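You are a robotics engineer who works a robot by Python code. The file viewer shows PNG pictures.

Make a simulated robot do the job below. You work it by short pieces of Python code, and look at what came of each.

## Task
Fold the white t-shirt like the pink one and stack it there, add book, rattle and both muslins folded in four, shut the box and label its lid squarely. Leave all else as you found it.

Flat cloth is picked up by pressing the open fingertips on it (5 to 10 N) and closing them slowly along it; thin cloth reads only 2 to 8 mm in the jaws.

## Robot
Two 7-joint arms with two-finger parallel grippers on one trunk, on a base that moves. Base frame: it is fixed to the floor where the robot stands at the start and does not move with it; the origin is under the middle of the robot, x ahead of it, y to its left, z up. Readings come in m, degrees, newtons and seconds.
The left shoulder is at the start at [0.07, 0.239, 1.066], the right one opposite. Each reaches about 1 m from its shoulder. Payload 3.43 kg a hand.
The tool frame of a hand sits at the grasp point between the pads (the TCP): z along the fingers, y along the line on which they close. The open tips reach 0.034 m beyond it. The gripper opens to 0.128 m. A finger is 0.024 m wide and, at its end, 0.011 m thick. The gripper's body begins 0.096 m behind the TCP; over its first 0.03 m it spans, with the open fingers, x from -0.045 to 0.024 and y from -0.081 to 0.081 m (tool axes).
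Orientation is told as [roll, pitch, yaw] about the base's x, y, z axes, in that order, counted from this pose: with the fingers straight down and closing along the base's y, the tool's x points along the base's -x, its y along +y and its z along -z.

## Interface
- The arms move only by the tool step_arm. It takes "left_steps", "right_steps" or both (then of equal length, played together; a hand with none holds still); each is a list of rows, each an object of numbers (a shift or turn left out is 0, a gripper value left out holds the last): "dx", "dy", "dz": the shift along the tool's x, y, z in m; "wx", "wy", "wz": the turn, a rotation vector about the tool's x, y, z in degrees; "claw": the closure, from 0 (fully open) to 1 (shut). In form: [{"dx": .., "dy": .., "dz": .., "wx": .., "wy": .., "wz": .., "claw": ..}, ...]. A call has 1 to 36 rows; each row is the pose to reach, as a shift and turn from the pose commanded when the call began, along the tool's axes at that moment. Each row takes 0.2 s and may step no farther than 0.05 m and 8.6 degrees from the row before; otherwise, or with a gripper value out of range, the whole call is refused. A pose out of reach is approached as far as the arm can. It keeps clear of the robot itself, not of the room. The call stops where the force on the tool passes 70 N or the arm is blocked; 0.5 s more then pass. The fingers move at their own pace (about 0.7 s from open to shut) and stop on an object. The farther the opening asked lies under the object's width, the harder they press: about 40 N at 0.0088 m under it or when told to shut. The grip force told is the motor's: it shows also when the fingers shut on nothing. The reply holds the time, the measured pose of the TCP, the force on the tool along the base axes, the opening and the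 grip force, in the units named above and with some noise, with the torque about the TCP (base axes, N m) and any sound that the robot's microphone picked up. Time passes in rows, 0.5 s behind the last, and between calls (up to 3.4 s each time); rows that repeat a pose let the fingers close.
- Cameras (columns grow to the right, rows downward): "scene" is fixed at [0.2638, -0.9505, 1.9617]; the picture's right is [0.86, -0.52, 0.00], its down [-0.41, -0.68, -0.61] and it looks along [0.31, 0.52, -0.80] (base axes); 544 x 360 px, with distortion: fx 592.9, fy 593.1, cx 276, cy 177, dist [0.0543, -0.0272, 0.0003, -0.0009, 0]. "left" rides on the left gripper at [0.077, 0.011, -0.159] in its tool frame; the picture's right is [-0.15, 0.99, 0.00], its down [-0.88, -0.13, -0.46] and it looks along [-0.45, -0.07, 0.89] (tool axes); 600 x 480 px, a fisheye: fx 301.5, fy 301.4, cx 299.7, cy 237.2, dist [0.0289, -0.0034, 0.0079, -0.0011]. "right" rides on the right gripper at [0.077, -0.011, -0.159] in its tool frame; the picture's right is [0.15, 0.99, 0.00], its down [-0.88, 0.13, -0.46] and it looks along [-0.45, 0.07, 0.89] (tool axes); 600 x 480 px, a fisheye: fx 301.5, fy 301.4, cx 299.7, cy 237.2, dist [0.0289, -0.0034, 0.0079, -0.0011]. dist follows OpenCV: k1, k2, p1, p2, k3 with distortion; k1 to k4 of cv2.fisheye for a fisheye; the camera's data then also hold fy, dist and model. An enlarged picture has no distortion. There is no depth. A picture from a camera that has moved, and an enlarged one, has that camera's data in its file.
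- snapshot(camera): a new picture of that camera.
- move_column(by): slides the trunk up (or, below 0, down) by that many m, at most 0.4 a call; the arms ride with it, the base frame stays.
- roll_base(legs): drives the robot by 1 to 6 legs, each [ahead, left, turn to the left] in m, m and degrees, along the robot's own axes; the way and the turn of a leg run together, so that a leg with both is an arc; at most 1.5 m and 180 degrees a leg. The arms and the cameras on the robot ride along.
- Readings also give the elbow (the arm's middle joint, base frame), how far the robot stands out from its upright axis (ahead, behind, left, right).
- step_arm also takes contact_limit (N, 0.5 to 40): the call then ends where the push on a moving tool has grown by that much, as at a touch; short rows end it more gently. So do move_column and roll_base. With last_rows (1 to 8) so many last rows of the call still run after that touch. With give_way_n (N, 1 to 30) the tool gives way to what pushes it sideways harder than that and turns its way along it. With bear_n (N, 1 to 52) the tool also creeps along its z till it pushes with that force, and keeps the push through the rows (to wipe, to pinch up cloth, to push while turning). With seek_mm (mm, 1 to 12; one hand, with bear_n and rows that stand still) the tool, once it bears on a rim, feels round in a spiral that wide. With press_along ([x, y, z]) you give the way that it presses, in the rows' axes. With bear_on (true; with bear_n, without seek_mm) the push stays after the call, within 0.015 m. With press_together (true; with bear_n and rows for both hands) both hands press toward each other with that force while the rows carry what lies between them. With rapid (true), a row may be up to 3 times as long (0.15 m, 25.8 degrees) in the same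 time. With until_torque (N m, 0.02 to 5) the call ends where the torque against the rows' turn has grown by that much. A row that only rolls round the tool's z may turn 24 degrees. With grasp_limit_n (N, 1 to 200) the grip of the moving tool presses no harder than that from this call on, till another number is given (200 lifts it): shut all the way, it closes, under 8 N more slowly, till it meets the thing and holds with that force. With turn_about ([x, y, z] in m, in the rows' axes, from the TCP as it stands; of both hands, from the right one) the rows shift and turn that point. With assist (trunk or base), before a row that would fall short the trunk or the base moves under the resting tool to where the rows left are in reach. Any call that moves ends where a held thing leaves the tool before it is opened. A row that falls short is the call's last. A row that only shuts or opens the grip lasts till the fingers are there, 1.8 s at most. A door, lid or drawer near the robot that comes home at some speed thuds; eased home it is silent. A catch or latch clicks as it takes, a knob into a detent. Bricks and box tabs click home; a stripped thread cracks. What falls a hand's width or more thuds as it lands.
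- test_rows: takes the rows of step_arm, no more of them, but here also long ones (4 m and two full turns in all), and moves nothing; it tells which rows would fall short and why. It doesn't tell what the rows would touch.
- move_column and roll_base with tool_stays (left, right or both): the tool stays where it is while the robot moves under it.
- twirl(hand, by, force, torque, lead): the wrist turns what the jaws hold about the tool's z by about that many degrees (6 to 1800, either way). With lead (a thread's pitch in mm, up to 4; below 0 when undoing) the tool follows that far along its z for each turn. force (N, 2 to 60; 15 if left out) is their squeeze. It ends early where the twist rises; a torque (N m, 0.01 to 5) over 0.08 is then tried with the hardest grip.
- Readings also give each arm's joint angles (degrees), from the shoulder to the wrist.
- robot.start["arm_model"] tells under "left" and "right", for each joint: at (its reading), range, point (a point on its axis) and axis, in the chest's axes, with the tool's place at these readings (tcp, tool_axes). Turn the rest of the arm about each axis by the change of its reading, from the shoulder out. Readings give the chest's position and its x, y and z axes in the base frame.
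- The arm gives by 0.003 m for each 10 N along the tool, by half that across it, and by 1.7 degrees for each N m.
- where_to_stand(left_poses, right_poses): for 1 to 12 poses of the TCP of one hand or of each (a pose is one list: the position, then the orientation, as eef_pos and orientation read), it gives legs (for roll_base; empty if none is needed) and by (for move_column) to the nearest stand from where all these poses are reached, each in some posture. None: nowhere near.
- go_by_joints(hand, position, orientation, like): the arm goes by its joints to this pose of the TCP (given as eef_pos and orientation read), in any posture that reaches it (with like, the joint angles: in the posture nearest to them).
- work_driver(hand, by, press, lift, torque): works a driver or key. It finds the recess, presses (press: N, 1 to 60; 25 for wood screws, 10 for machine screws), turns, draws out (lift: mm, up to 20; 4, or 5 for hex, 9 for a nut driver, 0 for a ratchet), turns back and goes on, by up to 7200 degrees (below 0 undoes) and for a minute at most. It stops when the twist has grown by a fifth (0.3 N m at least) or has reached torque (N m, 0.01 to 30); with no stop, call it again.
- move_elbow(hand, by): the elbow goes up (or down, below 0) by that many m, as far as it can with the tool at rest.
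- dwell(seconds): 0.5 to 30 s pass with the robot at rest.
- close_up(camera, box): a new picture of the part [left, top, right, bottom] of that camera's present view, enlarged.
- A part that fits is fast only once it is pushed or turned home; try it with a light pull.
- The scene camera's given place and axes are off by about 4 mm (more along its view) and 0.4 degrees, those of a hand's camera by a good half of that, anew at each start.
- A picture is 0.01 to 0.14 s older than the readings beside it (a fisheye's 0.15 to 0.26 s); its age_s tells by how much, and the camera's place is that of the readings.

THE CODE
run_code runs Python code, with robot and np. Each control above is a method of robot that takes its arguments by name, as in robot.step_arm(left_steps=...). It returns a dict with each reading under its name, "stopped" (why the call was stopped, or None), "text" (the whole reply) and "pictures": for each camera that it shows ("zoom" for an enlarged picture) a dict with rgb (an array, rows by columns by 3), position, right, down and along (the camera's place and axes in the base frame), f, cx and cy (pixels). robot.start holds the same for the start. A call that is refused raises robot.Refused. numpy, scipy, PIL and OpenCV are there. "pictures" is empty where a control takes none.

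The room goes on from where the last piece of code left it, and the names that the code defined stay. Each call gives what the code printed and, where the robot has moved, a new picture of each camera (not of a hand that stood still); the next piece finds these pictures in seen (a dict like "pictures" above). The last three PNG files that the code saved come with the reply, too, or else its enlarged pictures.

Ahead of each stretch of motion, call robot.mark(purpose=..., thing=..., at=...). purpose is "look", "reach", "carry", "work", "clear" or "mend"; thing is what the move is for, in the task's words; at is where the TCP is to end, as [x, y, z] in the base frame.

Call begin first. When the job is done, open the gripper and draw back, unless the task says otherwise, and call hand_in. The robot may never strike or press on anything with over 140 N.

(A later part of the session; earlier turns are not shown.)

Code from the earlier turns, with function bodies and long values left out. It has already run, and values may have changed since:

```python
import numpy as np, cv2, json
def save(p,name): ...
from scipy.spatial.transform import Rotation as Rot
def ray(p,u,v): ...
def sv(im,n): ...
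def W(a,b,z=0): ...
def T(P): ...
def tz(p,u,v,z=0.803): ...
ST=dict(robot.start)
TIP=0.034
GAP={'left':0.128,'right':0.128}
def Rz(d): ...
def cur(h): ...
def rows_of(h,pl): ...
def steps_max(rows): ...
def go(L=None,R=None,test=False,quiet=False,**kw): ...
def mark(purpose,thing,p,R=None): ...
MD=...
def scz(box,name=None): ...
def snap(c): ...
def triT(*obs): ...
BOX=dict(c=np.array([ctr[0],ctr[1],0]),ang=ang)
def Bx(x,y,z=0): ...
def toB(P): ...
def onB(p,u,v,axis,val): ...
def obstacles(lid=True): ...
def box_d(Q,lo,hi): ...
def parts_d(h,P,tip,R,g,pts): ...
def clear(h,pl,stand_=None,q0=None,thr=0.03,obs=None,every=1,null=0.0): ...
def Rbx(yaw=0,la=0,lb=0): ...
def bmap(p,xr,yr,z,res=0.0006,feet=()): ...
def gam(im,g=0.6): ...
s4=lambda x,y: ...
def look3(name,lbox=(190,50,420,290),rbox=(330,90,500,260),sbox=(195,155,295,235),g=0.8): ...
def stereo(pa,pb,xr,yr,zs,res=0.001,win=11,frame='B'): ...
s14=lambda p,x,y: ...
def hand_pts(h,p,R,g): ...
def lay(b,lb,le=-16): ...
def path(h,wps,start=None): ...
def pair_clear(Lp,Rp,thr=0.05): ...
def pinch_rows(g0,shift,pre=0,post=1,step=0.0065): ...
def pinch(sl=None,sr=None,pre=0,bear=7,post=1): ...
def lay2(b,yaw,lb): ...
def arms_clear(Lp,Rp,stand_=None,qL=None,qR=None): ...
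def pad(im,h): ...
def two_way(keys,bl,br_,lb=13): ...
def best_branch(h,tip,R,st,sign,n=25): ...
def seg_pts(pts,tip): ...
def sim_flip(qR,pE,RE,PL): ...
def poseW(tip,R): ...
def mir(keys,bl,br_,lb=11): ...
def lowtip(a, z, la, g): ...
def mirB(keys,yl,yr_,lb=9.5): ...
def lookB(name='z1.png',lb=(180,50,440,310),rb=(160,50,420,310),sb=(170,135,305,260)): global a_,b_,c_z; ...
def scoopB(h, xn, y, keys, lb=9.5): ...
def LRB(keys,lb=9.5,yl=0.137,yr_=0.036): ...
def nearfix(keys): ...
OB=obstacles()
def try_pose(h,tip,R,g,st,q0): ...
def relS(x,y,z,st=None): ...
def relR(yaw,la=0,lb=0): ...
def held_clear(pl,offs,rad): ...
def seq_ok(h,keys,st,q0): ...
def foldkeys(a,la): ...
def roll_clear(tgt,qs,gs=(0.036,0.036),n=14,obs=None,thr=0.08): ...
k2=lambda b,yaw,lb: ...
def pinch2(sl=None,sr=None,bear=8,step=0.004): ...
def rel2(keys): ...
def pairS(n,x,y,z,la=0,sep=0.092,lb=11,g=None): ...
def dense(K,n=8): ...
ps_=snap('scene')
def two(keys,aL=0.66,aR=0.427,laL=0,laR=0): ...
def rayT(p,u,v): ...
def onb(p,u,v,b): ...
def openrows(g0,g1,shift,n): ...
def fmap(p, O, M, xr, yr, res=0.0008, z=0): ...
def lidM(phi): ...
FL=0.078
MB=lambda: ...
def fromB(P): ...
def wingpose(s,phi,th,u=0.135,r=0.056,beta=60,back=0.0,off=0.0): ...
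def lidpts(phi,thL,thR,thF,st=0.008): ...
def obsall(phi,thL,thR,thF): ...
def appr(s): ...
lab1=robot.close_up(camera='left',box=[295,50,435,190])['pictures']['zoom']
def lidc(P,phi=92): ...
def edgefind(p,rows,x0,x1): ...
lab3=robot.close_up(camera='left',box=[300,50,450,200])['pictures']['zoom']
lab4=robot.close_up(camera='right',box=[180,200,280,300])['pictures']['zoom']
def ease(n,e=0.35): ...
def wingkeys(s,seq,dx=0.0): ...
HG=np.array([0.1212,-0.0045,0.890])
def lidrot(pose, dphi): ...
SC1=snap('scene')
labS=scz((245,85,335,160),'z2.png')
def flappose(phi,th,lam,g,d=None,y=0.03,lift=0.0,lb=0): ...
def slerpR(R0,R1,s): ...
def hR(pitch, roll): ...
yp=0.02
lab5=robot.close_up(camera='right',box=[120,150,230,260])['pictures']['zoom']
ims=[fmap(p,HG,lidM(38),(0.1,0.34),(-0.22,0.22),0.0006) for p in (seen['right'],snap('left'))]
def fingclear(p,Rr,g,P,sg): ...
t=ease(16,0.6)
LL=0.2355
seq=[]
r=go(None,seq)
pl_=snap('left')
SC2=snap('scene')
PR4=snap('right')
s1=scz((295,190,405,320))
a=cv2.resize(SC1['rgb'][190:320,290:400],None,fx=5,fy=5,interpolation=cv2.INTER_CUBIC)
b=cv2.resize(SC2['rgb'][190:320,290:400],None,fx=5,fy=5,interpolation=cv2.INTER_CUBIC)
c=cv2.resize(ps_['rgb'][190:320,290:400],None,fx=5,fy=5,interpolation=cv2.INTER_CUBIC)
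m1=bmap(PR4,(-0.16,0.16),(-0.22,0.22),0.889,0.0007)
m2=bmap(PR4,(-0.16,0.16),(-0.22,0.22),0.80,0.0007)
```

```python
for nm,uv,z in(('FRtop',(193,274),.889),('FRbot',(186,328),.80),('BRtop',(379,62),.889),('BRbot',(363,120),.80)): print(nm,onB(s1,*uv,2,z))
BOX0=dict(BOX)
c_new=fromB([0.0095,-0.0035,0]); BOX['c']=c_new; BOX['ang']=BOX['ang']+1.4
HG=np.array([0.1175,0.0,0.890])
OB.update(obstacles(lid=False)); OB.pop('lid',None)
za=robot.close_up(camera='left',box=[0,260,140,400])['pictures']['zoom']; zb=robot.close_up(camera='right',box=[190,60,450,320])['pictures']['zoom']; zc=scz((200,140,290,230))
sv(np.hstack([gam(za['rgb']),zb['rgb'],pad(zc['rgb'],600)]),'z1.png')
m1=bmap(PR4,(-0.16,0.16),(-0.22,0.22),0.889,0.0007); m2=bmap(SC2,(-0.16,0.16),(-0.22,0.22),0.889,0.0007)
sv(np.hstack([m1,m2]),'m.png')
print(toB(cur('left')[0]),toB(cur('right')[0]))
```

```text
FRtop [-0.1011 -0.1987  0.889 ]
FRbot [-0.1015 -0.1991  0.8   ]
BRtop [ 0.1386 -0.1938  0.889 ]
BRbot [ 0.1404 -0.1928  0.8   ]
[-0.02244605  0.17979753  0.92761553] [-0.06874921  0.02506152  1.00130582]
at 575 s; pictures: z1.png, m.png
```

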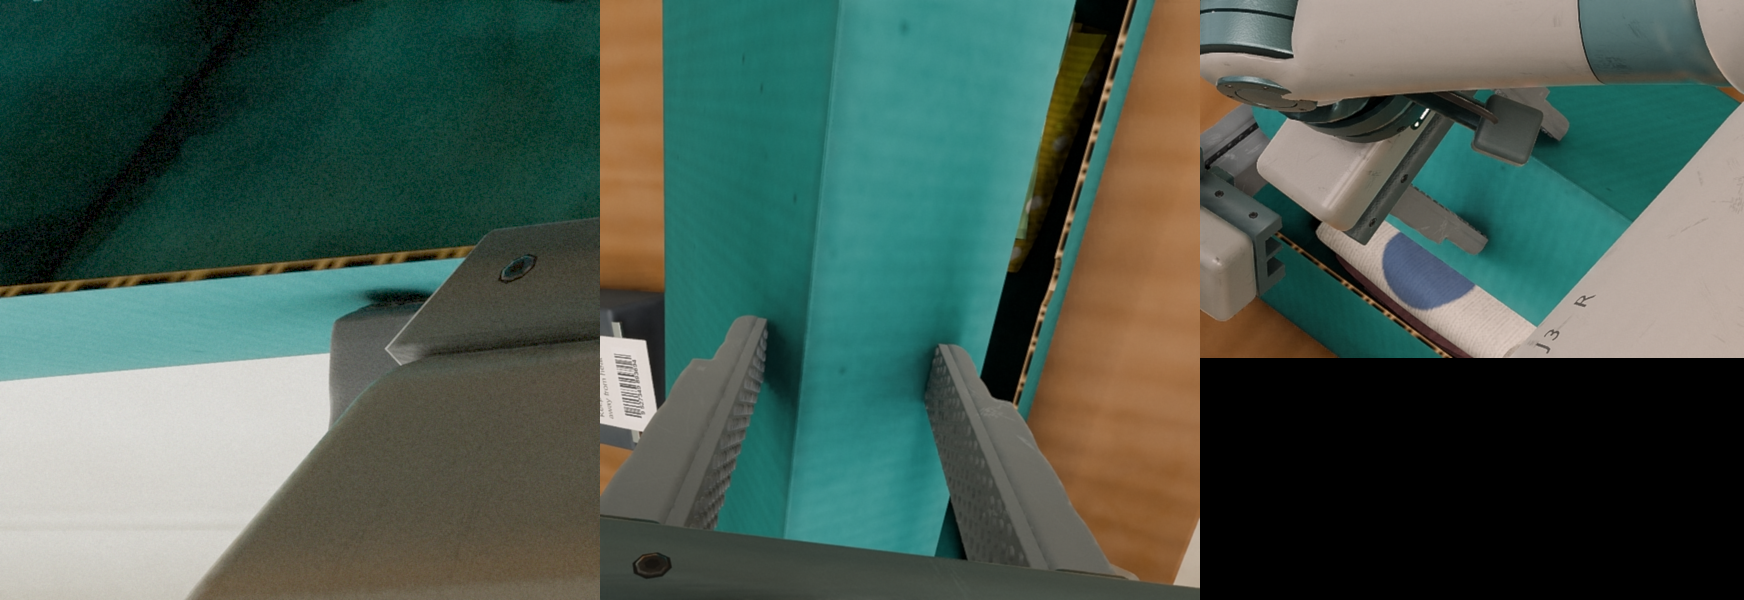

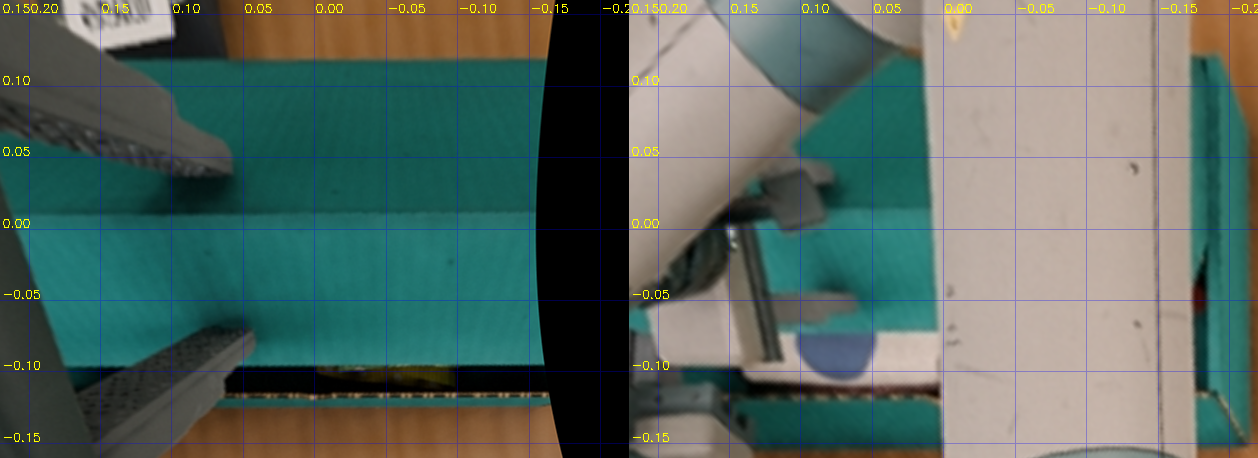

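```python
def xz(*obs):
    A=[];b=[]
    for p,u,v in obs:
        o,d=ray(p,u,v); o=toB(T(o)); d=T(d)@MB(); n=np.array([d[2],-d[0]]); n/=np.linalg.norm(n); A.append(n); b.append(n@o[[0,2]])
    return np.linalg.lstsq(np.array(A),np.array(b),rcond=None)[0]
E=xz((za,200,274),(zb,425,200)); Cc=xz((za,200,364),(zb,213,280))
print('edge',E,'crease(outer)',Cc)
h2=HG[[0,2]]
for P in(E,Cc): d=P-h2; print(np.linalg.norm(d),np.degrees(np.arctan2(d[1],-d[0])))
e=E-Cc; print('flap',np.linalg.norm(e),np.degrees(np.arctan2(e[1],-e[0])))
pr_,Rr_=cur('right'); pb=toB(pr_); Rb_=MB().T@Rr_
print('A inner',pb+Rb_[:,1]*0.0298,'B inner',pb-Rb_[:,1]*0.0298)
```

```text
edge [-0.10974658  0.96599502] crease(outer) [-0.07015446  1.03467356]
0.23961688565106204 18.490788966899466
0.23694859218919115 37.630685614759706
flap 0.07927343540475079 -60.03721260905029
A inner [-0.09529875  0.02542344  0.98777693] B inner [-0.04219967  0.02469959  1.01483472]
at 575 s; pictures: none, as the robot has not moved
```

```python
yq=0.025
for g in(.048,.051,.054): print(g,flappose(37.6,107.5,18,g,y=yq)[2])
p1,R1,d1=flappose(37.6,107.5,18,0.052,y=yq); print(toB(p1),d1)
mark('work','box lid front flap',p1,R1)
r=go(None,[(5,p1,R1,0.050)]); print([l for l in r['text'].split('\n') if 'torque' in l or 'sound' in l])
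za=robot.close_up(camera='left',box=[0,260,140,400])['pictures']['zoom']; zb=robot.close_up(camera='right',box=[190,60,450,320])['pictures']['zoom']; zc=scz((295,190,405,320))
sv(np.hstack([gam(za['rgb']),zb['rgb'],pad(zc['rgb'],600)]),'z1.png')
```

```text
0.048 0.040487455677298646
0.051 0.04308292228077348
0.054 0.04567838888424832
[-0.06003879  0.025       1.00030224] 0.04394807781526509
left tip [ 0.4784 -0.3698  0.9276] z [ 0.99 -0.03 -0.14] y [ 0.02  1.   -0.06] F [ 6.9  2.3 -4.6] gap 0.0026 gf 23.7 J [38.0, 41.7, -91.4, 120.7, -45.0, -86.7, 102.3] elb [ 0.19 -0.03  1.05]
right tip [ 0.4311 -0.521   1.0014] z [ 0.31 -0.02 -0.95] y [-0.95  0.07 -0.31] F [-6.9 -0.7  7.2] gap 0.0511 gf 4.6 J [104.0, 7.9, -115.5, 109.9, 76.0, -66.8, 14.4] elb [ 0.32 -0.82  1.41]
t 576.8 stopped None
  > right joints allow a turn about the tool's z of: [180.0, -190.0]
['left_torque: [0.35, -0.02, 0.2]', 'right_torque: [0.03, -0.1, 0.25]']
at 577 s; pictures: scene, right, z1.png
```

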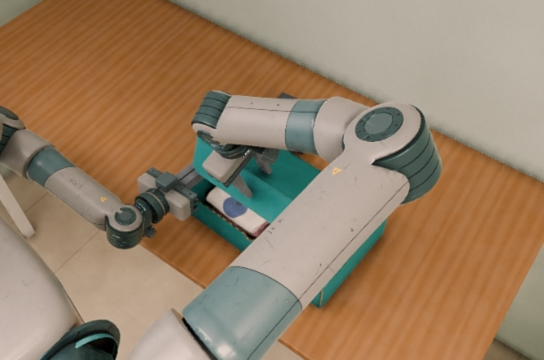

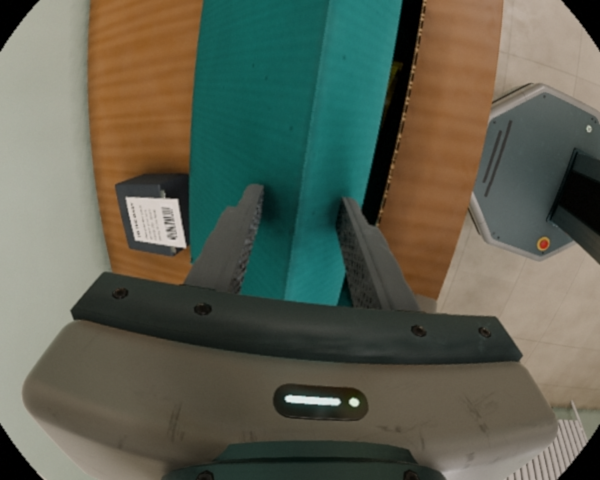

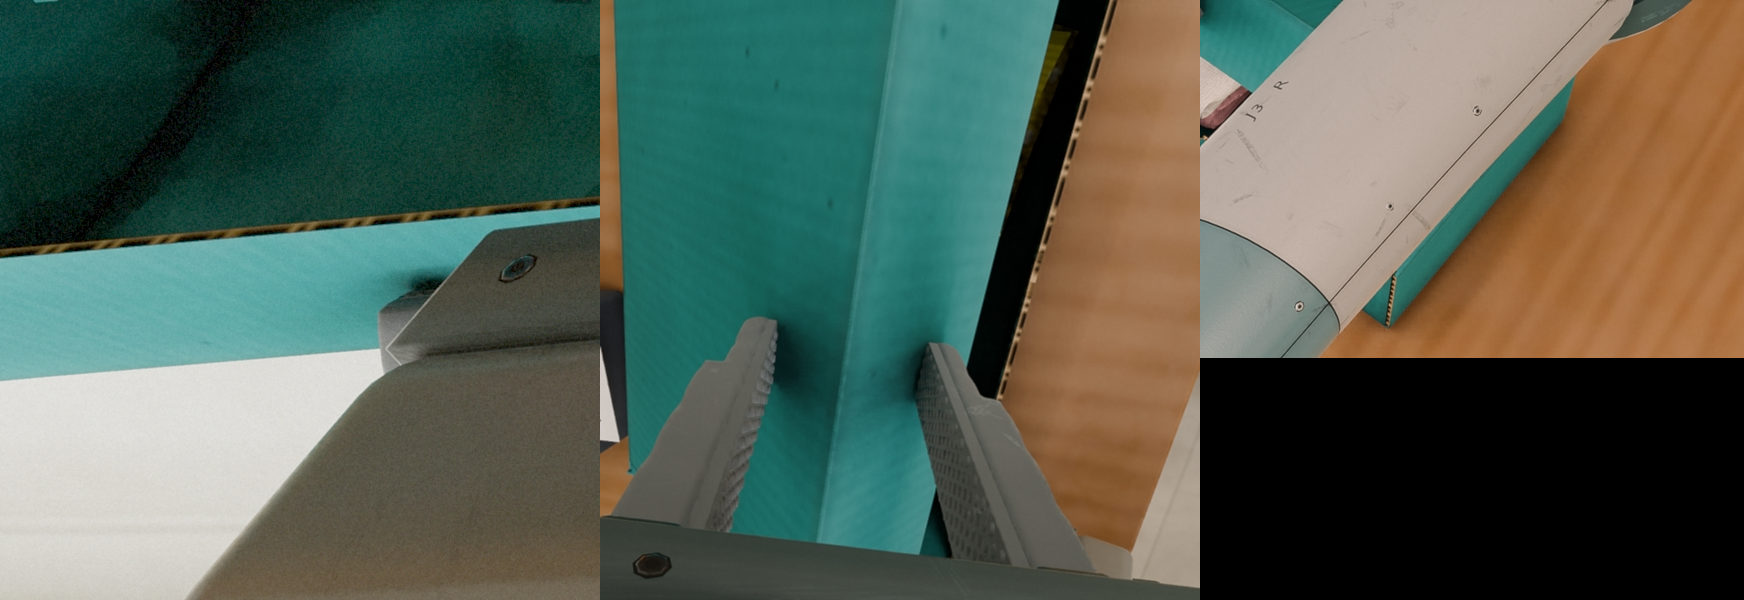

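```python
E=xz((za,200,234),(zb,415,170)); Cc=xz((za,200,362),(zb,261,280))
print('edge',E,'crease(outer)',Cc)
for P in(E,Cc): d=P-h2; print(np.linalg.norm(d),np.degrees(np.arctan2(d[1],-d[0])))
e=E-Cc; print('flap',np.linalg.norm(e),np.degrees(np.arctan2(e[1],-e[0])))
print('front wall',onB(zb,468,200,2,0.889),'hinge',onB(zb,23,250,2,0.891))
# label corners from earlier pictures
names=['TL','TR','BR','BL']
o_s=[(244,75),(371,125),(265,271),(137,216)]; o_1=[(386,286),(395,443),(136,516),(87,381)]; o_3=[(395,288),(394,459),(111,532),(58,389)]; o_4=[(248,431),(181,335),None,None]
LAB=[]
for i,nm in enumerate(names):
    ob=[(labS,*o_s[i]),(lab1,*o_1[i]),(lab3,*o_3[i])]+([(lab4,*o_4[i])] if o_4[i] else [])
    X,e_=triT(*ob); LAB.append(X); print(nm,X,toB(X).round(4),e_)
LAB=np.array(LAB); print(np.linalg.norm(LAB-np.roll(LAB,1,0),axis=1))
print('bar L',triT((labS,141,175),(lab3,119,343),(lab1,139,336)),'bar R',triT((labS,317,240),(lab4,402,315)))
save(lab5,'z2.png')
```

```text
edge [-0.09825381  0.96134378] crease(outer) [-0.06888358  1.0340643 ]
0.22724357632820605 18.29761417827144
0.235570287279356 37.702059645742075
flap 0.07842757294635377 -68.00728839099482
front wall [-0.1212 -0.0355  0.889 ] hinge [0.1164 0.0344 0.891 ]
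TL [ 0.7517 -0.3662  0.8751] [0.2498 0.2023 0.8751] [0.002, 0.0012, 0.0005, 0.0027]
TR [ 0.7603 -0.4419  0.8756] [0.2636 0.1274 0.8756] [0.0022, 0.0011, 0.0007, 0.0031]
BR [ 0.6469 -0.4538  0.877 ] [0.1513 0.1077 0.877 ] [0.0011, 0.001, 0.0002]
BL [ 0.6382 -0.3786  0.876 ] [0.1374 0.1821 0.876 ] [0.0001, 0.0006, 0.0006]
[0.11417889 0.07618858 0.11403127 0.07570819]
bar L (array([ 0.6614, -0.3639,  0.8771]), [0.0, 0.0001, 0.0001]) bar R (array([ 0.6802, -0.4613,  0.872 ]), [0.0013, 0.0013])
at 577 s; pictures: z2.png
```

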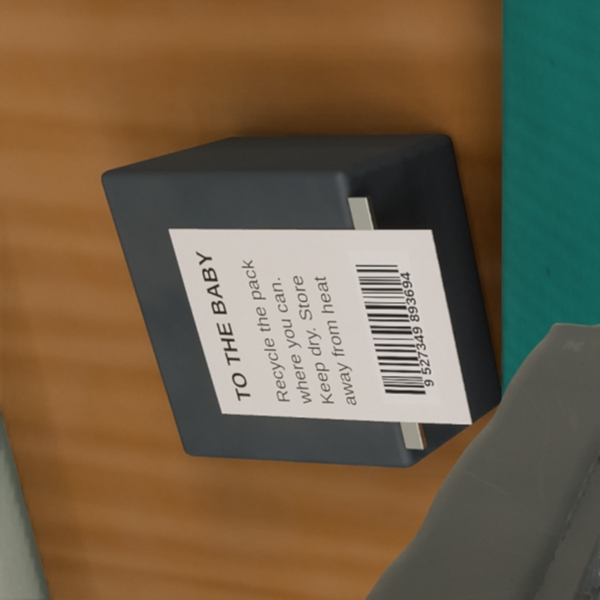

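```python
ux=(LAB[0]+LAB[1]-LAB[2]-LAB[3]); ux[2]=0; ux/=np.linalg.norm(ux); uy=np.cross([0,0,1.],ux); LABANG=np.degrees(np.arctan2(ux[1],ux[0])); print(LABANG, LAB.mean(0))
def sideR(ang,pitch=5,roll=0,camfront=True):
    # fingers point to -y of a frame turned by ang (table), pitched down; roll>0 lowers the +x side
    z=np.array([0,-1.,0]); x=np.array([-1.,0,0])*(1 if camfront else -1); Rm=np.column_stack([x,np.cross(z,x),z])
    return Rz(ang)@Rot.from_euler('y',roll,degrees=True).as_matrix()@Rot.from_euler('x',pitch,degrees=True).as_matrix()@Rm
print(sideR(0))
```

```text
6.11282873491933 [ 0.699275 -0.410125  0.875925]
[[-1.          0.          0.        ]
 [ 0.          0.08715574 -0.9961947 ]
 [ 0.         -0.9961947  -0.08715574]]
at 577 s; pictures: none, as the robot has not moved
```

```python
pk=LAB[3]+0.0115*ux-0.018*uy; Rk=sideR(LABANG,5)
play=Bx(-0.0455,0.062,0.912); Rlay=sideR(BOX['ang'],5,10)
ppress=Bx(0.03,0.04,0.893); Rpress=Rbx(90,-10,-10)
print(pk,toB(pk))
qL0=ST['left_joint angles'];qR0=ST['right_joint angles']
for st in[(-0.137,-0.506,-5.6,1.316),(-0.137,-0.506,-5.6,1.12),(-0.06,-0.42,-5.6,1.2),(-0.04,-0.35,-12,1.2),(-0.02,-0.33,-15,1.316),(-0.02,-0.30,-20,1.25),(0.0,-0.36,-10,1.316)]:
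    print(st)
    for nm,h,p,Rr in(('pre','left',pk+0.06*uy,Rk),('pick','left',pk,Rk),('lay','left',play,Rlay),('press','right',ppress,Rpress)):
        print('   ',nm,best_branch(h,p,Rr,st,-1,n=12))
print(MD['left']['rg'])
```

```text
[ 0.65155137 -0.39527306  0.876     ] [0.15192068 0.1663871  0.876     ]
(-0.137, -0.506, -5.6, 1.316)
    pre None
    pick None
    lay (38, [22.0, 24.0, -20.0, 76.0, 113.0, -77.0, 12.0], [0.14, -0.13, 0.96])
    press (35, [70.0, 12.0, -84.0, 83.0, 65.0, -76.0, -22.0], [0.3, -0.85, 1.17])
(-0.137, -0.506, -5.6, 1.12)
    pre (26, [49.0, 28.0, -13.0, 47.0, 113.0, -89.0, 6.0], [0.28, -0.11, 0.9])
    pick (31, [49.0, 24.0, -14.0, 51.0, 110.0, -84.0, 8.0], [0.29, -0.14, 0.88])
    lay (44, [30.0, 31.0, -19.0, 99.0, 115.0, -71.0, 39.0], [0.19, -0.08, 0.81])
    press (36, [93.0, 14.0, -89.0, 88.0, 87.0, -79.0, -17.0], [0.32, -0.86, 1.15])
(-0.06, -0.42, -5.6, 1.2)
    pre (38, [32.0, 25.0, -13.0, 69.0, 111.0, -77.0, 9.0], [0.28, -0.04, 0.88])
    pick (43, [33.0, 21.0, -17.0, 70.0, 109.0, -72.0, 10.0], [0.29, -0.07, 0.88])
    lay (37, [22.0, 29.0, -31.0, 107.0, 108.0, -56.0, 36.0], [0.22, -0.01, 0.86])
    press (35, [84.0, 28.0, -89.0, 109.0, 76.0, -78.0, -11.0], [0.36, -0.87, 1.16])
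(-0.04, -0.35, -12, 1.2)
    pre (47, [23.0, 27.0, -11.0, 82.0, 109.0, -68.0, 15.0], [0.29, 0.02, 0.86])
    pick (47, [26.0, 24.0, -16.0, 82.0, 107.0, -63.0, 16.0], [0.31, -0.01, 0.86])
    lay (31, [22.0, 33.0, -39.0, 113.0, 104.0, -42.0, 41.0], [0.28, 0.05, 0.87])
    press (34, [83.0, 30.0, -88.0, 110.0, 77.0, -78.0, -18.0], [0.31, -0.86, 1.16])
(-0.02, -0.33, -15, 1.316)
    pre (45, [17.0, 22.0, -6.0, 72.0, 108.0, -70.0, -1.0], [0.29, -0.0, 0.94])
    pick (41, [19.0, 18.0, -11.0, 71.0, 106.0, -65.0, 0.0], [0.3, -0.03, 0.94])
    lay (42, [9.0, 26.0, -32.0, 102.0, 105.0, -47.0, 22.0], [0.24, 0.03, 0.93])
    press (38, [68.0, 28.0, -87.0, 106.0, 65.0, -75.0, -24.0], [0.29, -0.84, 1.17])
(-0.02, -0.3, -20, 1.25)
    pre (50, [12.0, 27.0, -4.0, 87.0, 108.0, -63.0, 11.0], [0.3, 0.05, 0.88])
    pick (48, [16.0, 25.0, -11.0, 85.0, 106.0, -57.0, 12.0], [0.32, 0.02, 0.88])
    lay (31, [61.0, 47.0, -106.0, 113.0, -119.0, -19.0, -86.0], [0.48, 0.08, 1.09])
    press (38, [77.0, 26.0, -88.0, 106.0, 74.0, -76.0, -27.0], [0.27, -0.83, 1.16])
(0.0, -0.36, -10, 1.316)
    pre (43, [18.0, 22.0, -10.0, 72.0, 109.0, -72.0, -1.0], [0.29, -0.01, 0.95])
    pick (41, [20.0, 18.0, -14.0, 71.0, 107.0, -67.0, -0.0], [0.3, -0.04, 0.94])
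    lay (41, [9.0, 26.0, -34.0, 103.0, 105.0, -50.0, 22.0], [0.23, 0.02, 0.93])
    press (30, [67.0, 32.0, -88.0, 114.0, 62.0, -76.0, -15.0], [0.34, -0.87, 1.17])
[[ -66.  170.]
 [ -23.  147.]
 [-147.  147.]
 [   2.  144.]
 [-164.  164.]
 [-115.  115.]
 [-172.  172.]]
at 577 s; pictures: none, as the robot has not moved
```

```python
pl0,Rl0=cur('left'); cr_=cur('right')
Rk=sideR(LABANG,5)
print(np.degrees(np.linalg.norm(Rot.from_matrix(Rk@Rl0.T).as_rotvec())))
GAP['left']=0.0
L=[(2,pl0-0.003*Rl0[:,2],Rl0,0.022),(3,Bx(-0.090,0.183,0.927),Rl0,0.024),(3,Bx(-0.10,0.25,0.935),slerpR(Rl0,Rk,0.08),0.026),(7,Bx(-0.05,0.31,0.975),slerpR(Rl0,Rk,0.5),0.03)]
t=ease(7,0.8)
R=[(8,*cr_,None)]+[(1,*lidrot(cr_,-13.5*k),None) for k in t]
pL=path('left',L); pR=path('right',R); print(steps_max(rows_of('left',pL)),steps_max(rows_of('right',pR)))
O=obsall(37.7,90,90,106)
for i,(p,Rr,g) in enumerate(pL):
    print(i+1,{n:round(min(float(v.min()) for v in parts_d('left',O[n],p,Rr,g,None).values()),3) for n in('wingL','flap','walls','table')})
clear('left',pL,thr=0.04,obs=O); clear('right',pR,thr=0.04,obs=O); arms_clear(pL,pR)
go(L,R,test=True)
```

```text
106.29164766348423
(np.float64(0.03), np.float64(6.38)) (np.float64(0.0111), np.float64(2.68))
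1 {'wingL': 0.002, 'flap': 0.009, 'walls': 0.026, 'table': 0.043}
2 {'wingL': 0.007, 'flap': 0.009, 'walls': 0.027, 'table': 0.043}
3 {'wingL': 0.008, 'flap': 0.011, 'walls': 0.026, 'table': 0.046}
4 {'wingL': 0.01, 'flap': 0.016, 'walls': 0.026, 'table': 0.057}
5 {'wingL': 0.013, 'flap': 0.02, 'walls': 0.026, 'table': 0.068}
6 {'wingL': 0.009, 'flap': 0.018, 'walls': 0.029, 'table': 0.076}
7 {'wingL': 0.025, 'flap': 0.033, 'walls': 0.035, 'table': 0.084}
8 {'wingL': 0.047, 'flap': 0.052, 'walls': 0.05, 'table': 0.092}
9 {'wingL': 0.058, 'flap': 0.064, 'walls': 0.062, 'table': 0.104}
10 {'wingL': 0.066, 'flap': 0.072, 'walls': 0.076, 'table': 0.115}
11 {'wingL': 0.075, 'flap': 0.08, 'walls': 0.089, 'table': 0.125}
12 {'wingL': 0.084, 'flap': 0.09, 'walls': 0.102, 'table': 0.136}
13 {'wingL': 0.092, 'flap': 0.098, 'walls': 0.115, 'table': 0.143}
14 {'wingL': 0.099, 'flap': 0.106, 'walls': 0.125, 'table': 0.147}
15 {'wingL': 0.105, 'flap': 0.112, 'walls': 0.134, 'table': 0.15}
left ikerr 0.0001 margin(deg,joint,row) (4, 7, 15) qend [ 38.  80. -73. 119. -54.  -6. 168.] elb [0.06 0.14 1.24] | {'walls-fing': (0.026, 5), 'flap-fing': (0.009, 2), 'wingL-fing': (0.002, 1)}
right ikerr 0.0 margin(deg,joint,row) (25, 3, 15) qend [  99.    4. -122.  119.   52.  -74.   36.] elb [ 0.33 -0.79  1.37] | {'lid-fing': (-0.006, 12), 'flap-fing': (-0.009, 14)}
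arm-arm (0.076, 'Lhand', 'fing', 1)
{'left_steps': (15, (np.float64(0.03), np.float64(6.38))), 'right_steps': (15, (np.float64(0.0111), np.float64(2.68)))}
every row is in reach
at 577 s; pictures: scene
```

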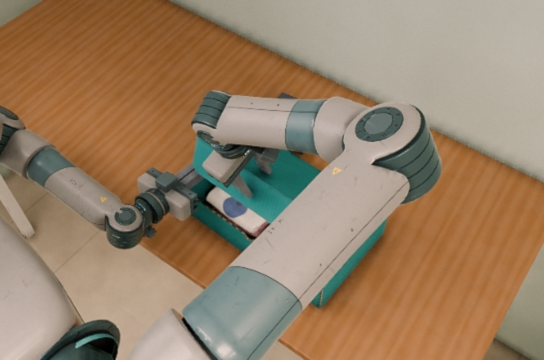

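```python
L=[(2,pl0-0.003*Rl0[:,2],Rl0,0.022),(3,Bx(-0.090,0.183,0.927),Rl0,0.024),(3,Bx(-0.095,0.25,0.933),Rbx(0,-74,4),0.026),(7,Bx(0.0,0.31,0.965),Rbx(0,-38,14),0.03)]
pL=path('left',L); print(steps_max(rows_of('left',pL)))
for i,(p,Rr,g) in enumerate(pL):
    print(i+1,{n:round(min(float(v.min()) for v in parts_d('left',O[n],p,Rr,g,None).values()),3) for n in('wingL','flap','walls','table')})
qL=clear('left',pL,thr=0.04,obs=O); arms_clear(pL,pR)
go(L,R,test=True)
```

```text
(np.float64(0.0304), np.float64(5.33))
1 {'wingL': 0.002, 'flap': 0.009, 'walls': 0.026, 'table': 0.043}
2 {'wingL': 0.007, 'flap': 0.009, 'walls': 0.027, 'table': 0.043}
3 {'wingL': 0.008, 'flap': 0.011, 'walls': 0.026, 'table': 0.046}
4 {'wingL': 0.01, 'flap': 0.016, 'walls': 0.026, 'table': 0.058}
5 {'wingL': 0.013, 'flap': 0.02, 'walls': 0.026, 'table': 0.068}
6 {'wingL': 0.008, 'flap': 0.019, 'walls': 0.028, 'table': 0.078}
7 {'wingL': 0.024, 'flap': 0.033, 'walls': 0.032, 'table': 0.088}
8 {'wingL': 0.045, 'flap': 0.052, 'walls': 0.047, 'table': 0.099}
9 {'wingL': 0.056, 'flap': 0.06, 'walls': 0.058, 'table': 0.117}
10 {'wingL': 0.066, 'flap': 0.068, 'walls': 0.07, 'table': 0.129}
11 {'wingL': 0.073, 'flap': 0.078, 'walls': 0.081, 'table': 0.134}
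12 {'wingL': 0.082, 'flap': 0.088, 'walls': 0.092, 'table': 0.14}
13 {'wingL': 0.09, 'flap': 0.096, 'walls': 0.102, 'table': 0.145}
14 {'wingL': 0.097, 'flap': 0.1, 'walls': 0.111, 'table': 0.15}
15 {'wingL': 0.103, 'flap': 0.106, 'walls': 0.118, 'table': 0.153}
left ikerr 0.0001 margin(deg,joint,row) (7, 4, 10) qend [ 75.  69. -96. 122.  43. -45.  68.] elb [0.17 0.1  1.26] | {'walls-fing': (0.026, 5), 'flap-fing': (0.009, 2), 'wingL-fing': (0.002, 1)}
arm-arm (0.076, 'Lhand', 'fing', 1)
{'left_steps': (15, (np.float64(0.0304), np.float64(5.33))), 'right_steps': (15, (np.float64(0.0111), np.float64(2.68)))}
every row is in reach
at 577 s; pictures: scene
```

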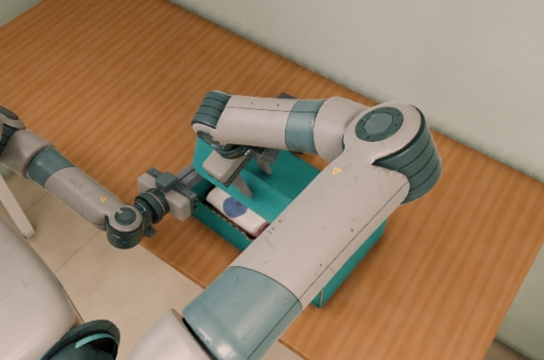

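```python
mark('work','box lid',R[-1][1],R[-1][2])
r=go(L,R); print([l for l in r['text'].split('\n') if 'torque' in l or 'sound' in l])
zb=robot.close_up(camera='right',box=[190,60,450,320])['pictures']['zoom']; za=robot.close_up(camera='left',box=[0,40,280,320])['pictures']['zoom']; zc=scz((165,130,405,320))
sv(np.hstack([gam(za['rgb']),zb['rgb'],pad(zc['rgb'],600)]),'z1.png')
```

```text
left tip [ 0.5092 -0.2428  0.9639] z [ 0.58 -0.3  -0.76] y [ 0.23  0.95 -0.2 ] F [-0.1  0.5 -0.7] gap 0.0303 gf 0.0 J [75.1, 69.9, -97.2, 121.9, 42.9, -43.5, 67.5] elb [0.16 0.1  1.27]
right tip [ 0.4102 -0.5202  0.9557] z [ 0.52 -0.04 -0.85] y [-0.85  0.07 -0.52] F [-3.1 -0.6  0.9] gap 0.0496 gf 0.5 J [99.3, 3.5, -122.1, 119.3, 52.6, -74.1, 36.8] elb [ 0.33 -0.79  1.37]
t 581.0 stopped stopped in row 15 (right hand): the held thing left the tool; the commanded pose is now the measured one
  > left joints allow a turn about the tool's z of: [270.0, -120.0]
  > right joints allow a turn about the tool's z of: [180.0, -230.0]
  > stopped in row 15 (right hand): the held thing left the tool; the commanded pose is now the measured one
['left_torque: [-0.05, -0.1, -0.06]', 'right_torque: [0.01, 0.06, 0.03]']
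at 581 s; pictures: scene, right, left, z1.png
```

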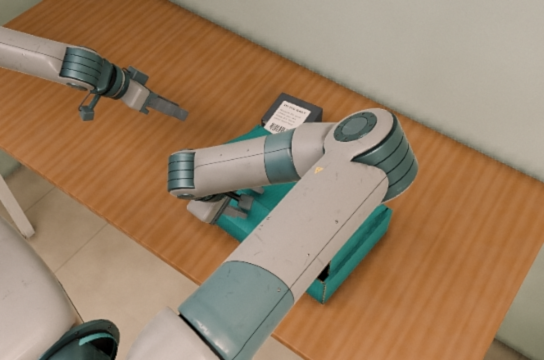

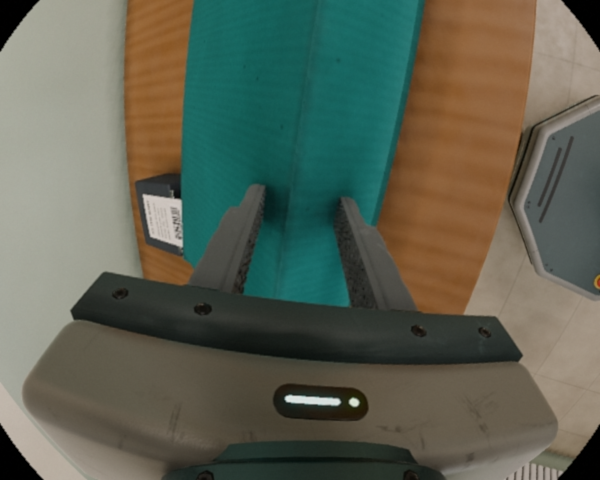

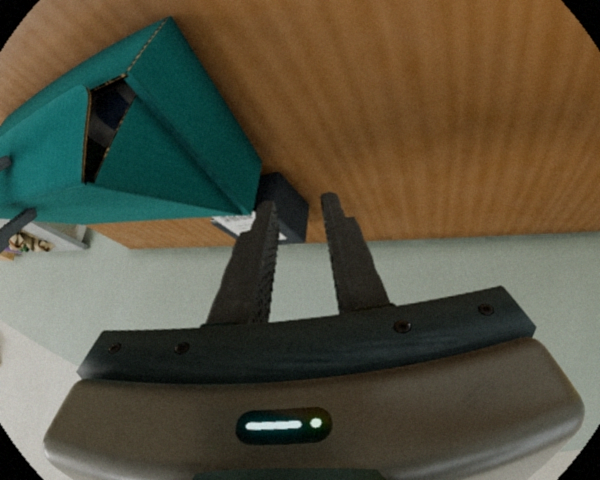

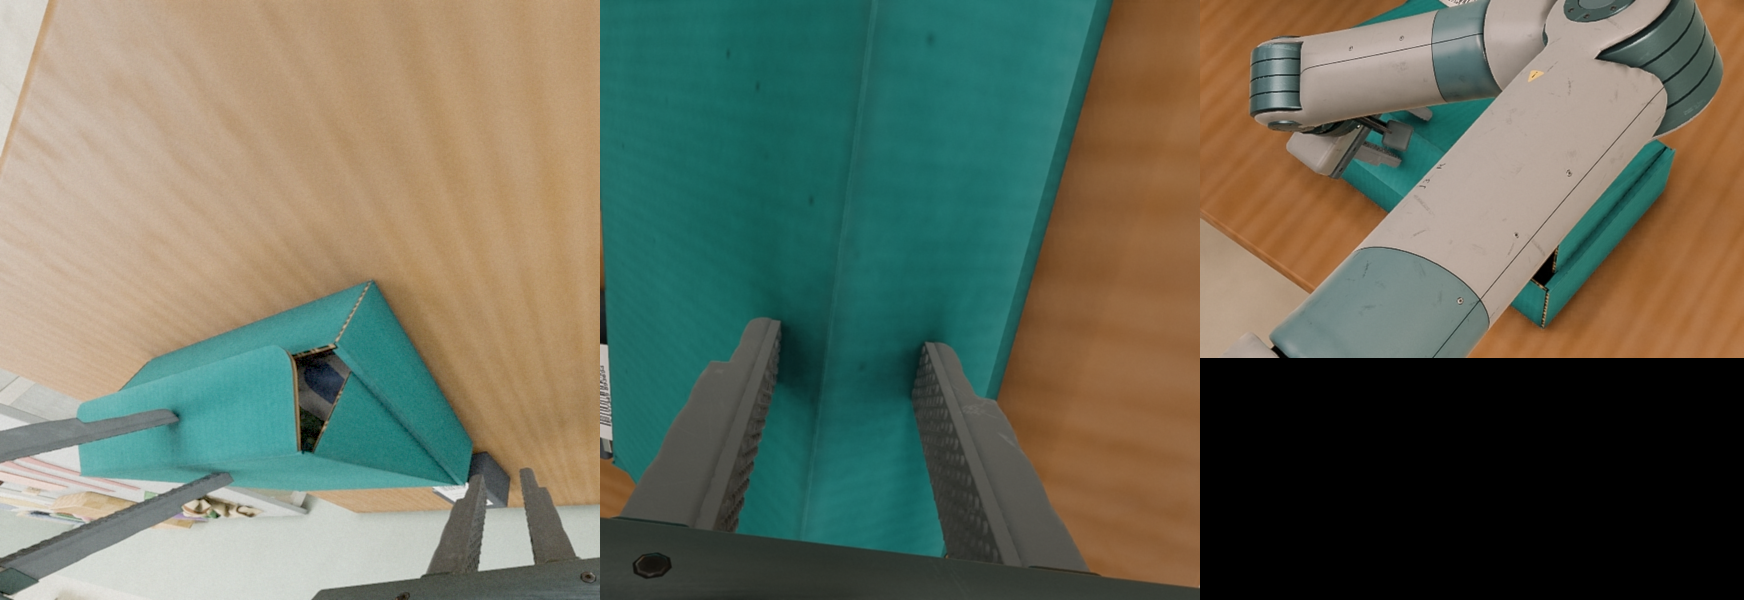

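```python
s1=scz((295,190,405,320)); s2=scz((245,85,335,160)); s3=scz((195,170,285,260))
za=robot.close_up(camera='left',box=[0,10,220,230])['pictures']['zoom']; zd=robot.close_up(camera='left',box=[190,140,320,270])['pictures']['zoom']; ze=robot.close_up(camera='right',box=[125,160,235,270])['pictures']['zoom']
sv(np.hstack([s1['rgb'],s2['rgb'],s3['rgb']]),'z1.png'); sv(np.hstack([gam(za['rgb']),gam(zd['rgb']),ze['rgb']]),'z2.png')
```

```text
at 581 s; pictures: z1.png, z2.png
```

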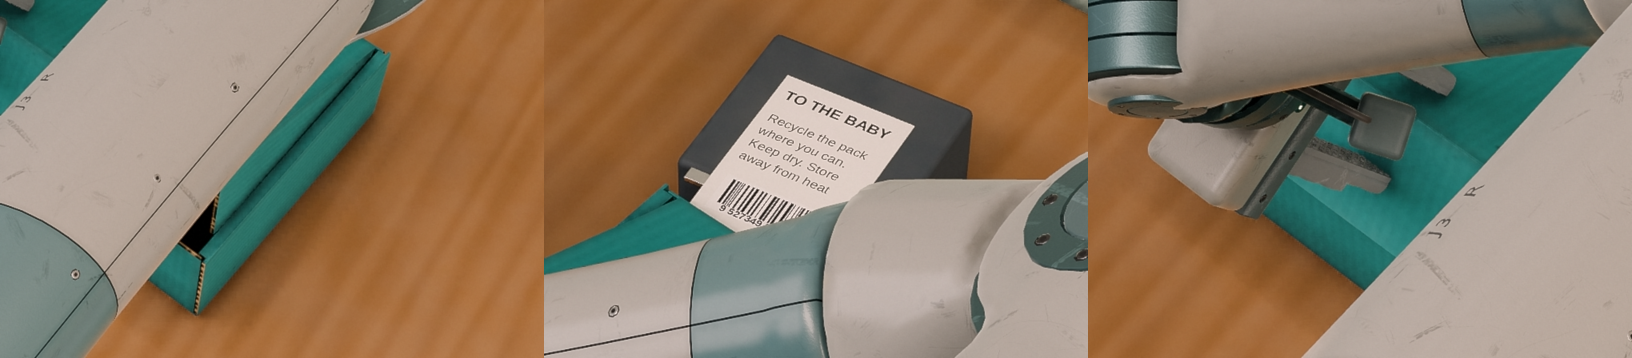

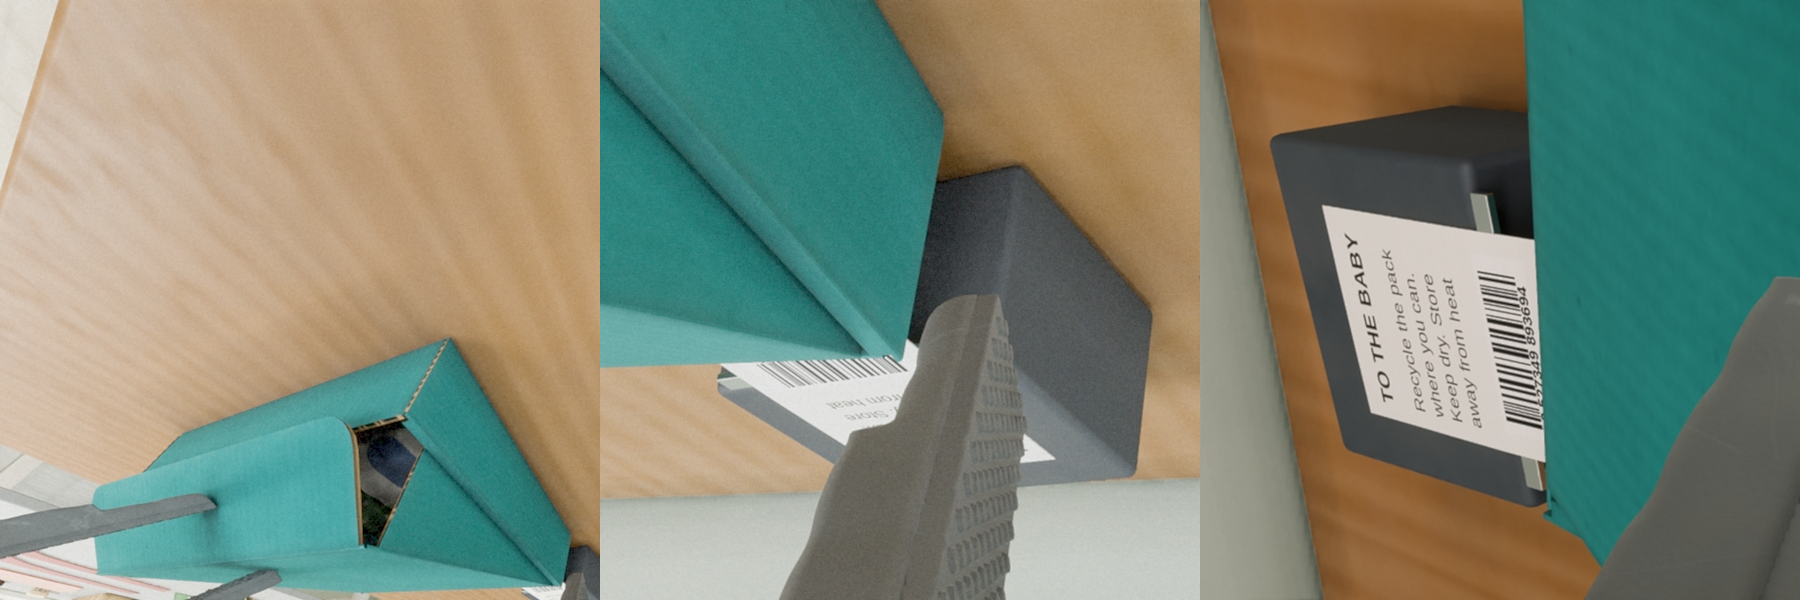

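```python
for nm,p,uv,z in(('FRtop',s1,(204,260),.889),('FRbot',s1,(197,315),.80),('BRtop',s1,(391,53),.889),('BRbot',s1,(375,110),.80),('BLtop s',s2,(122,185),.889),('FLtop',za,(406,417),.889),('FLbot',za,(451,338),.80),('BLtop',zd,(303,358),.889),('BLbot',zd,(345,114),.80),('BLtop r',ze,(344,517),.889)): print(nm,onB(p,*uv,2,z))
print('label now',tz(s2,243,75,.8755),tz(s2,371,125,.8755),' before',tz(labS,244,75,.8755),tz(labS,371,125,.8755))
print('crease left end',onB(za,362,546,1,0.179),'flap edge',xz((za,280,430),(zb,445,200)),'crease',xz((za,280,553),(zb,253,200)))
```

```text
FRtop [-0.1014 -0.1918  0.889 ]
FRbot [-0.1019 -0.1928  0.8   ]
BRtop [ 0.1377 -0.196   0.889 ]
BRbot [ 0.1408 -0.1947  0.8   ]
BLtop s [0.1399 0.194  0.889 ]
FLtop [-0.0967  0.1895  0.889 ]
FLbot [-0.0983  0.1926  0.8   ]
BLtop [0.1457 0.1927 0.889 ]
BLbot [0.1425 0.1929 0.8   ]
BLtop r [0.1361 0.1914 0.889 ]
label now [ 0.7524 -0.3638  0.8755] [ 0.7621 -0.4395  0.8755]  before [ 0.7527 -0.3642  0.8755] [ 0.7621 -0.4395  0.8755]
crease left end [-0.0797  0.179   0.9781] flap edge [-0.13227135  0.94947476] crease [-0.09449542  0.99001465]
at 581 s; pictures: none, as the robot has not moved
```

```python
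BOX1=dict(BOX)
BOX['c']=fromB([0.0195,-0.0005,0]); BOX['ang']=BOX['ang']-0.5
OB.update(obstacles(lid=False))
def pj(p,X):
    X=W(*fromB(X)); d=X-np.array(p['position']); z=d@np.array(p['along']); return np.array([p['cx']+p['f']*(d@np.array(p['right']))/z,p['cy']+p['f']*(d@np.array(p['down']))/z])
def overlay(p,phi,th,bright=False):
    im=np.ascontiguousarray(gam(p['rgb']) if bright else p['rgb'].copy()); U,Y,N=lidM(phi).T; t_=np.radians(th); e=U*np.cos(t_)+N*np.sin(t_); C=HG+LL*U
    segs=[(HG+.182*Y,HG-.182*Y),(C+.182*Y,C-.182*Y),(C+FL*e+.157*Y,C+FL*e-.157*Y)]
    for s in(1,-1): segs+=[(HG+s*.182*Y,C+s*.182*Y),(C+s*.177*Y,C+s*.177*Y+.058*e)]
    bs=[((-.12,.193,.889),(-.12,-.193,.889)),((-.12,.193,.8),(-.12,-.193,.8))]
    for s in(1,-1): bs+=[((-.12,s*.193,.889),(.12,s*.193,.889)),((-.12,s*.193,.8),(.12,s*.193,.8)),((-.12,s*.193,.8),(-.12,s*.193,.889)),((.12,s*.193,.8),(.12,s*.193,.889))]
    for S,col in((segs,(255,0,0)),(bs,(255,255,0))):
        for a,b in S:
            P=np.array([pj(p,x) for x in np.linspace(a,b,12)]); P=P[(abs(P)<3000).all(1)]
            if len(P)>1: cv2.polylines(im,[(P*8).round().astype(np.int32)],False,col,1,cv2.LINE_AA,3)
    return im
c1=onB(za,362,546,1,0.178); c2=onB(za,356,440,1,0.177); print(c1,c2,np.degrees(np.arctan2(c1[2]-HG[2],HG[0]-c1[0])),np.degrees(np.arctan2(c2[2]-c1[2],c1[0]-c2[0])))
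sv(np.hstack([overlay(za,22.5,85,True),overlay(zb,22.5,85),pad(overlay(s3,22.5,85),600)]),'z1.png')
pr_,Rr_=cur('right'); pb=toB(pr_); Rb_=MB().T@Rr_
print('A inner',pb+Rb_[:,1]*0.025,'B inner',pb-Rb_[:,1]*0.025, 'label',toB(LAB))
```

```text
[-0.1004  0.178   0.9778] [-0.1276  0.177   0.921 ] 21.946335660900065 -64.41148685868357
A inner [-0.12125325  0.02479868  0.94265461] B inner [-0.0785758   0.02463847  0.96870473] label [[0.22853869 0.20482289 0.8751    ]
 [0.2430098  0.13002291 0.8756    ]
 [0.13088147 0.10932489 0.877     ]
 [0.11634962 0.1836186  0.876     ]]
at 581 s; pictures: z1.png
```

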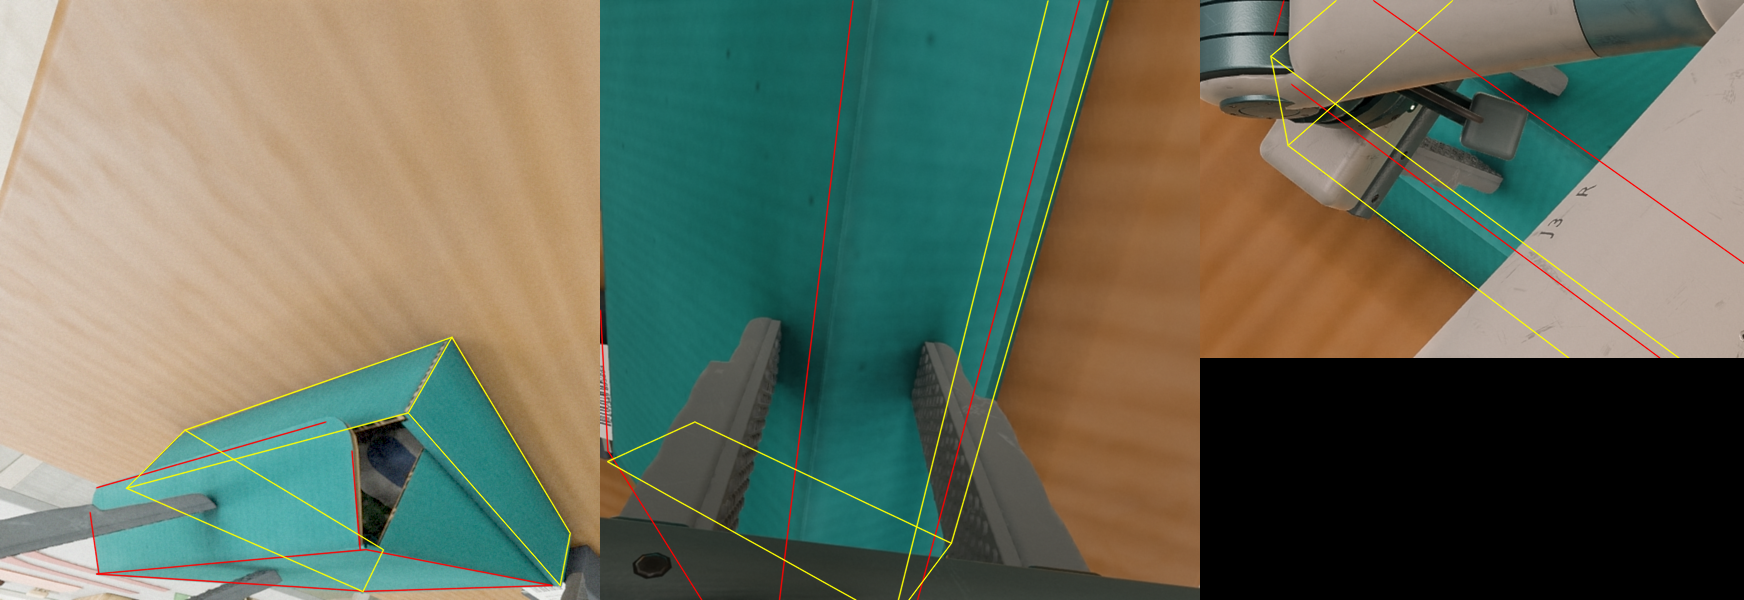

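```python
Rbr=Rbx(0,-10,6)
L=[(4,Bx(0.07,0.225,0.975),Rbx(0,-24,12),0.045),(5,Bx(0.148,0.04,0.935),Rbx(0,-11,7),0.06),(4,Bx(0.146,0.015,0.868),Rbr,0.06)]
pL=path('left',L); print(steps_max(rows_of('left',pL)))
O=obsall(22,90,90,86)
O['label']=np.array([LAB[3]+a*(LAB[2]-LAB[3])+b*(LAB[0]-LAB[3]) for a in np.linspace(0,1,12) for b in np.linspace(0,1,16)])
qL=clear('left',pL,thr=0.04,obs=O); arms_clear(pL,[(*cur('right'),0.05)]*len(pL))
go(L,None,test=True)
```

```text
(np.float64(0.0513), np.float64(3.63))
left ikerr 0.0 margin(deg,joint,row) (26, 4, 1) qend [ 78.   6. -98.  49.  84. -64.  45.] elb [ 0.37 -0.29  1.22] | {'walls-fing': (0.011, 13), 'disp-fing': (0.036, 12), 'lid-fing': (0.011, 13)}
arm-arm (0.089, 'Lhand', 'fing', 13)
{'left_steps': (13, (np.float64(0.0513), np.float64(3.63)))}
every row is in reach
at 581 s; pictures: scene
```

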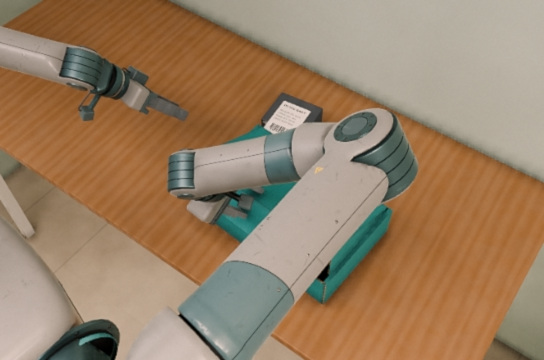

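```python
L=[(4,Bx(0.065,0.22,0.975),Rbx(0,-24,12),0.045),(6,Bx(0.146,0.04,0.935),Rbx(0,-11,7),0.06),(4,Bx(0.144,0.015,0.868),Rbr,0.06)]
pL=path('left',L); print(steps_max(rows_of('left',pL))); assert steps_max(rows_of('left',pL))[0]<0.0495
mark('mend','box',L[-1][1],L[-1][2])
r=go(L,None)
za=robot.close_up(camera='left',box=[150,0,450,300])['pictures']['zoom']; sv(gam(za['rgb']),'z1.png')
```

```text
(np.float64(0.0419), np.float64(3.63))
left tip [ 0.6523 -0.55    0.8675] z [ 0.16 -0.12 -0.98] y [ 0.1   0.99 -0.11] F [-1.4  0.4  0.5] gap 0.0596 gf 0.0 J [78.0, 8.1, -98.0, 52.0, 83.0, -63.5, 46.7] elb [ 0.37 -0.29  1.22]
right tip [ 0.41   -0.5206  0.9556] z [ 0.52 -0.03 -0.85] y [-0.85  0.07 -0.52] F [-3.6 -0.4  0.4] gap 0.0496 gf 0.7 J [99.4, 3.4, -122.0, 119.4, 52.7, -74.3, 36.9] elb [ 0.33 -0.79  1.37]
t 584.3 stopped None
  > left joints allow a turn about the tool's z of: [210.0, -130.0]
at 584 s; pictures: scene, left, z1.png
```

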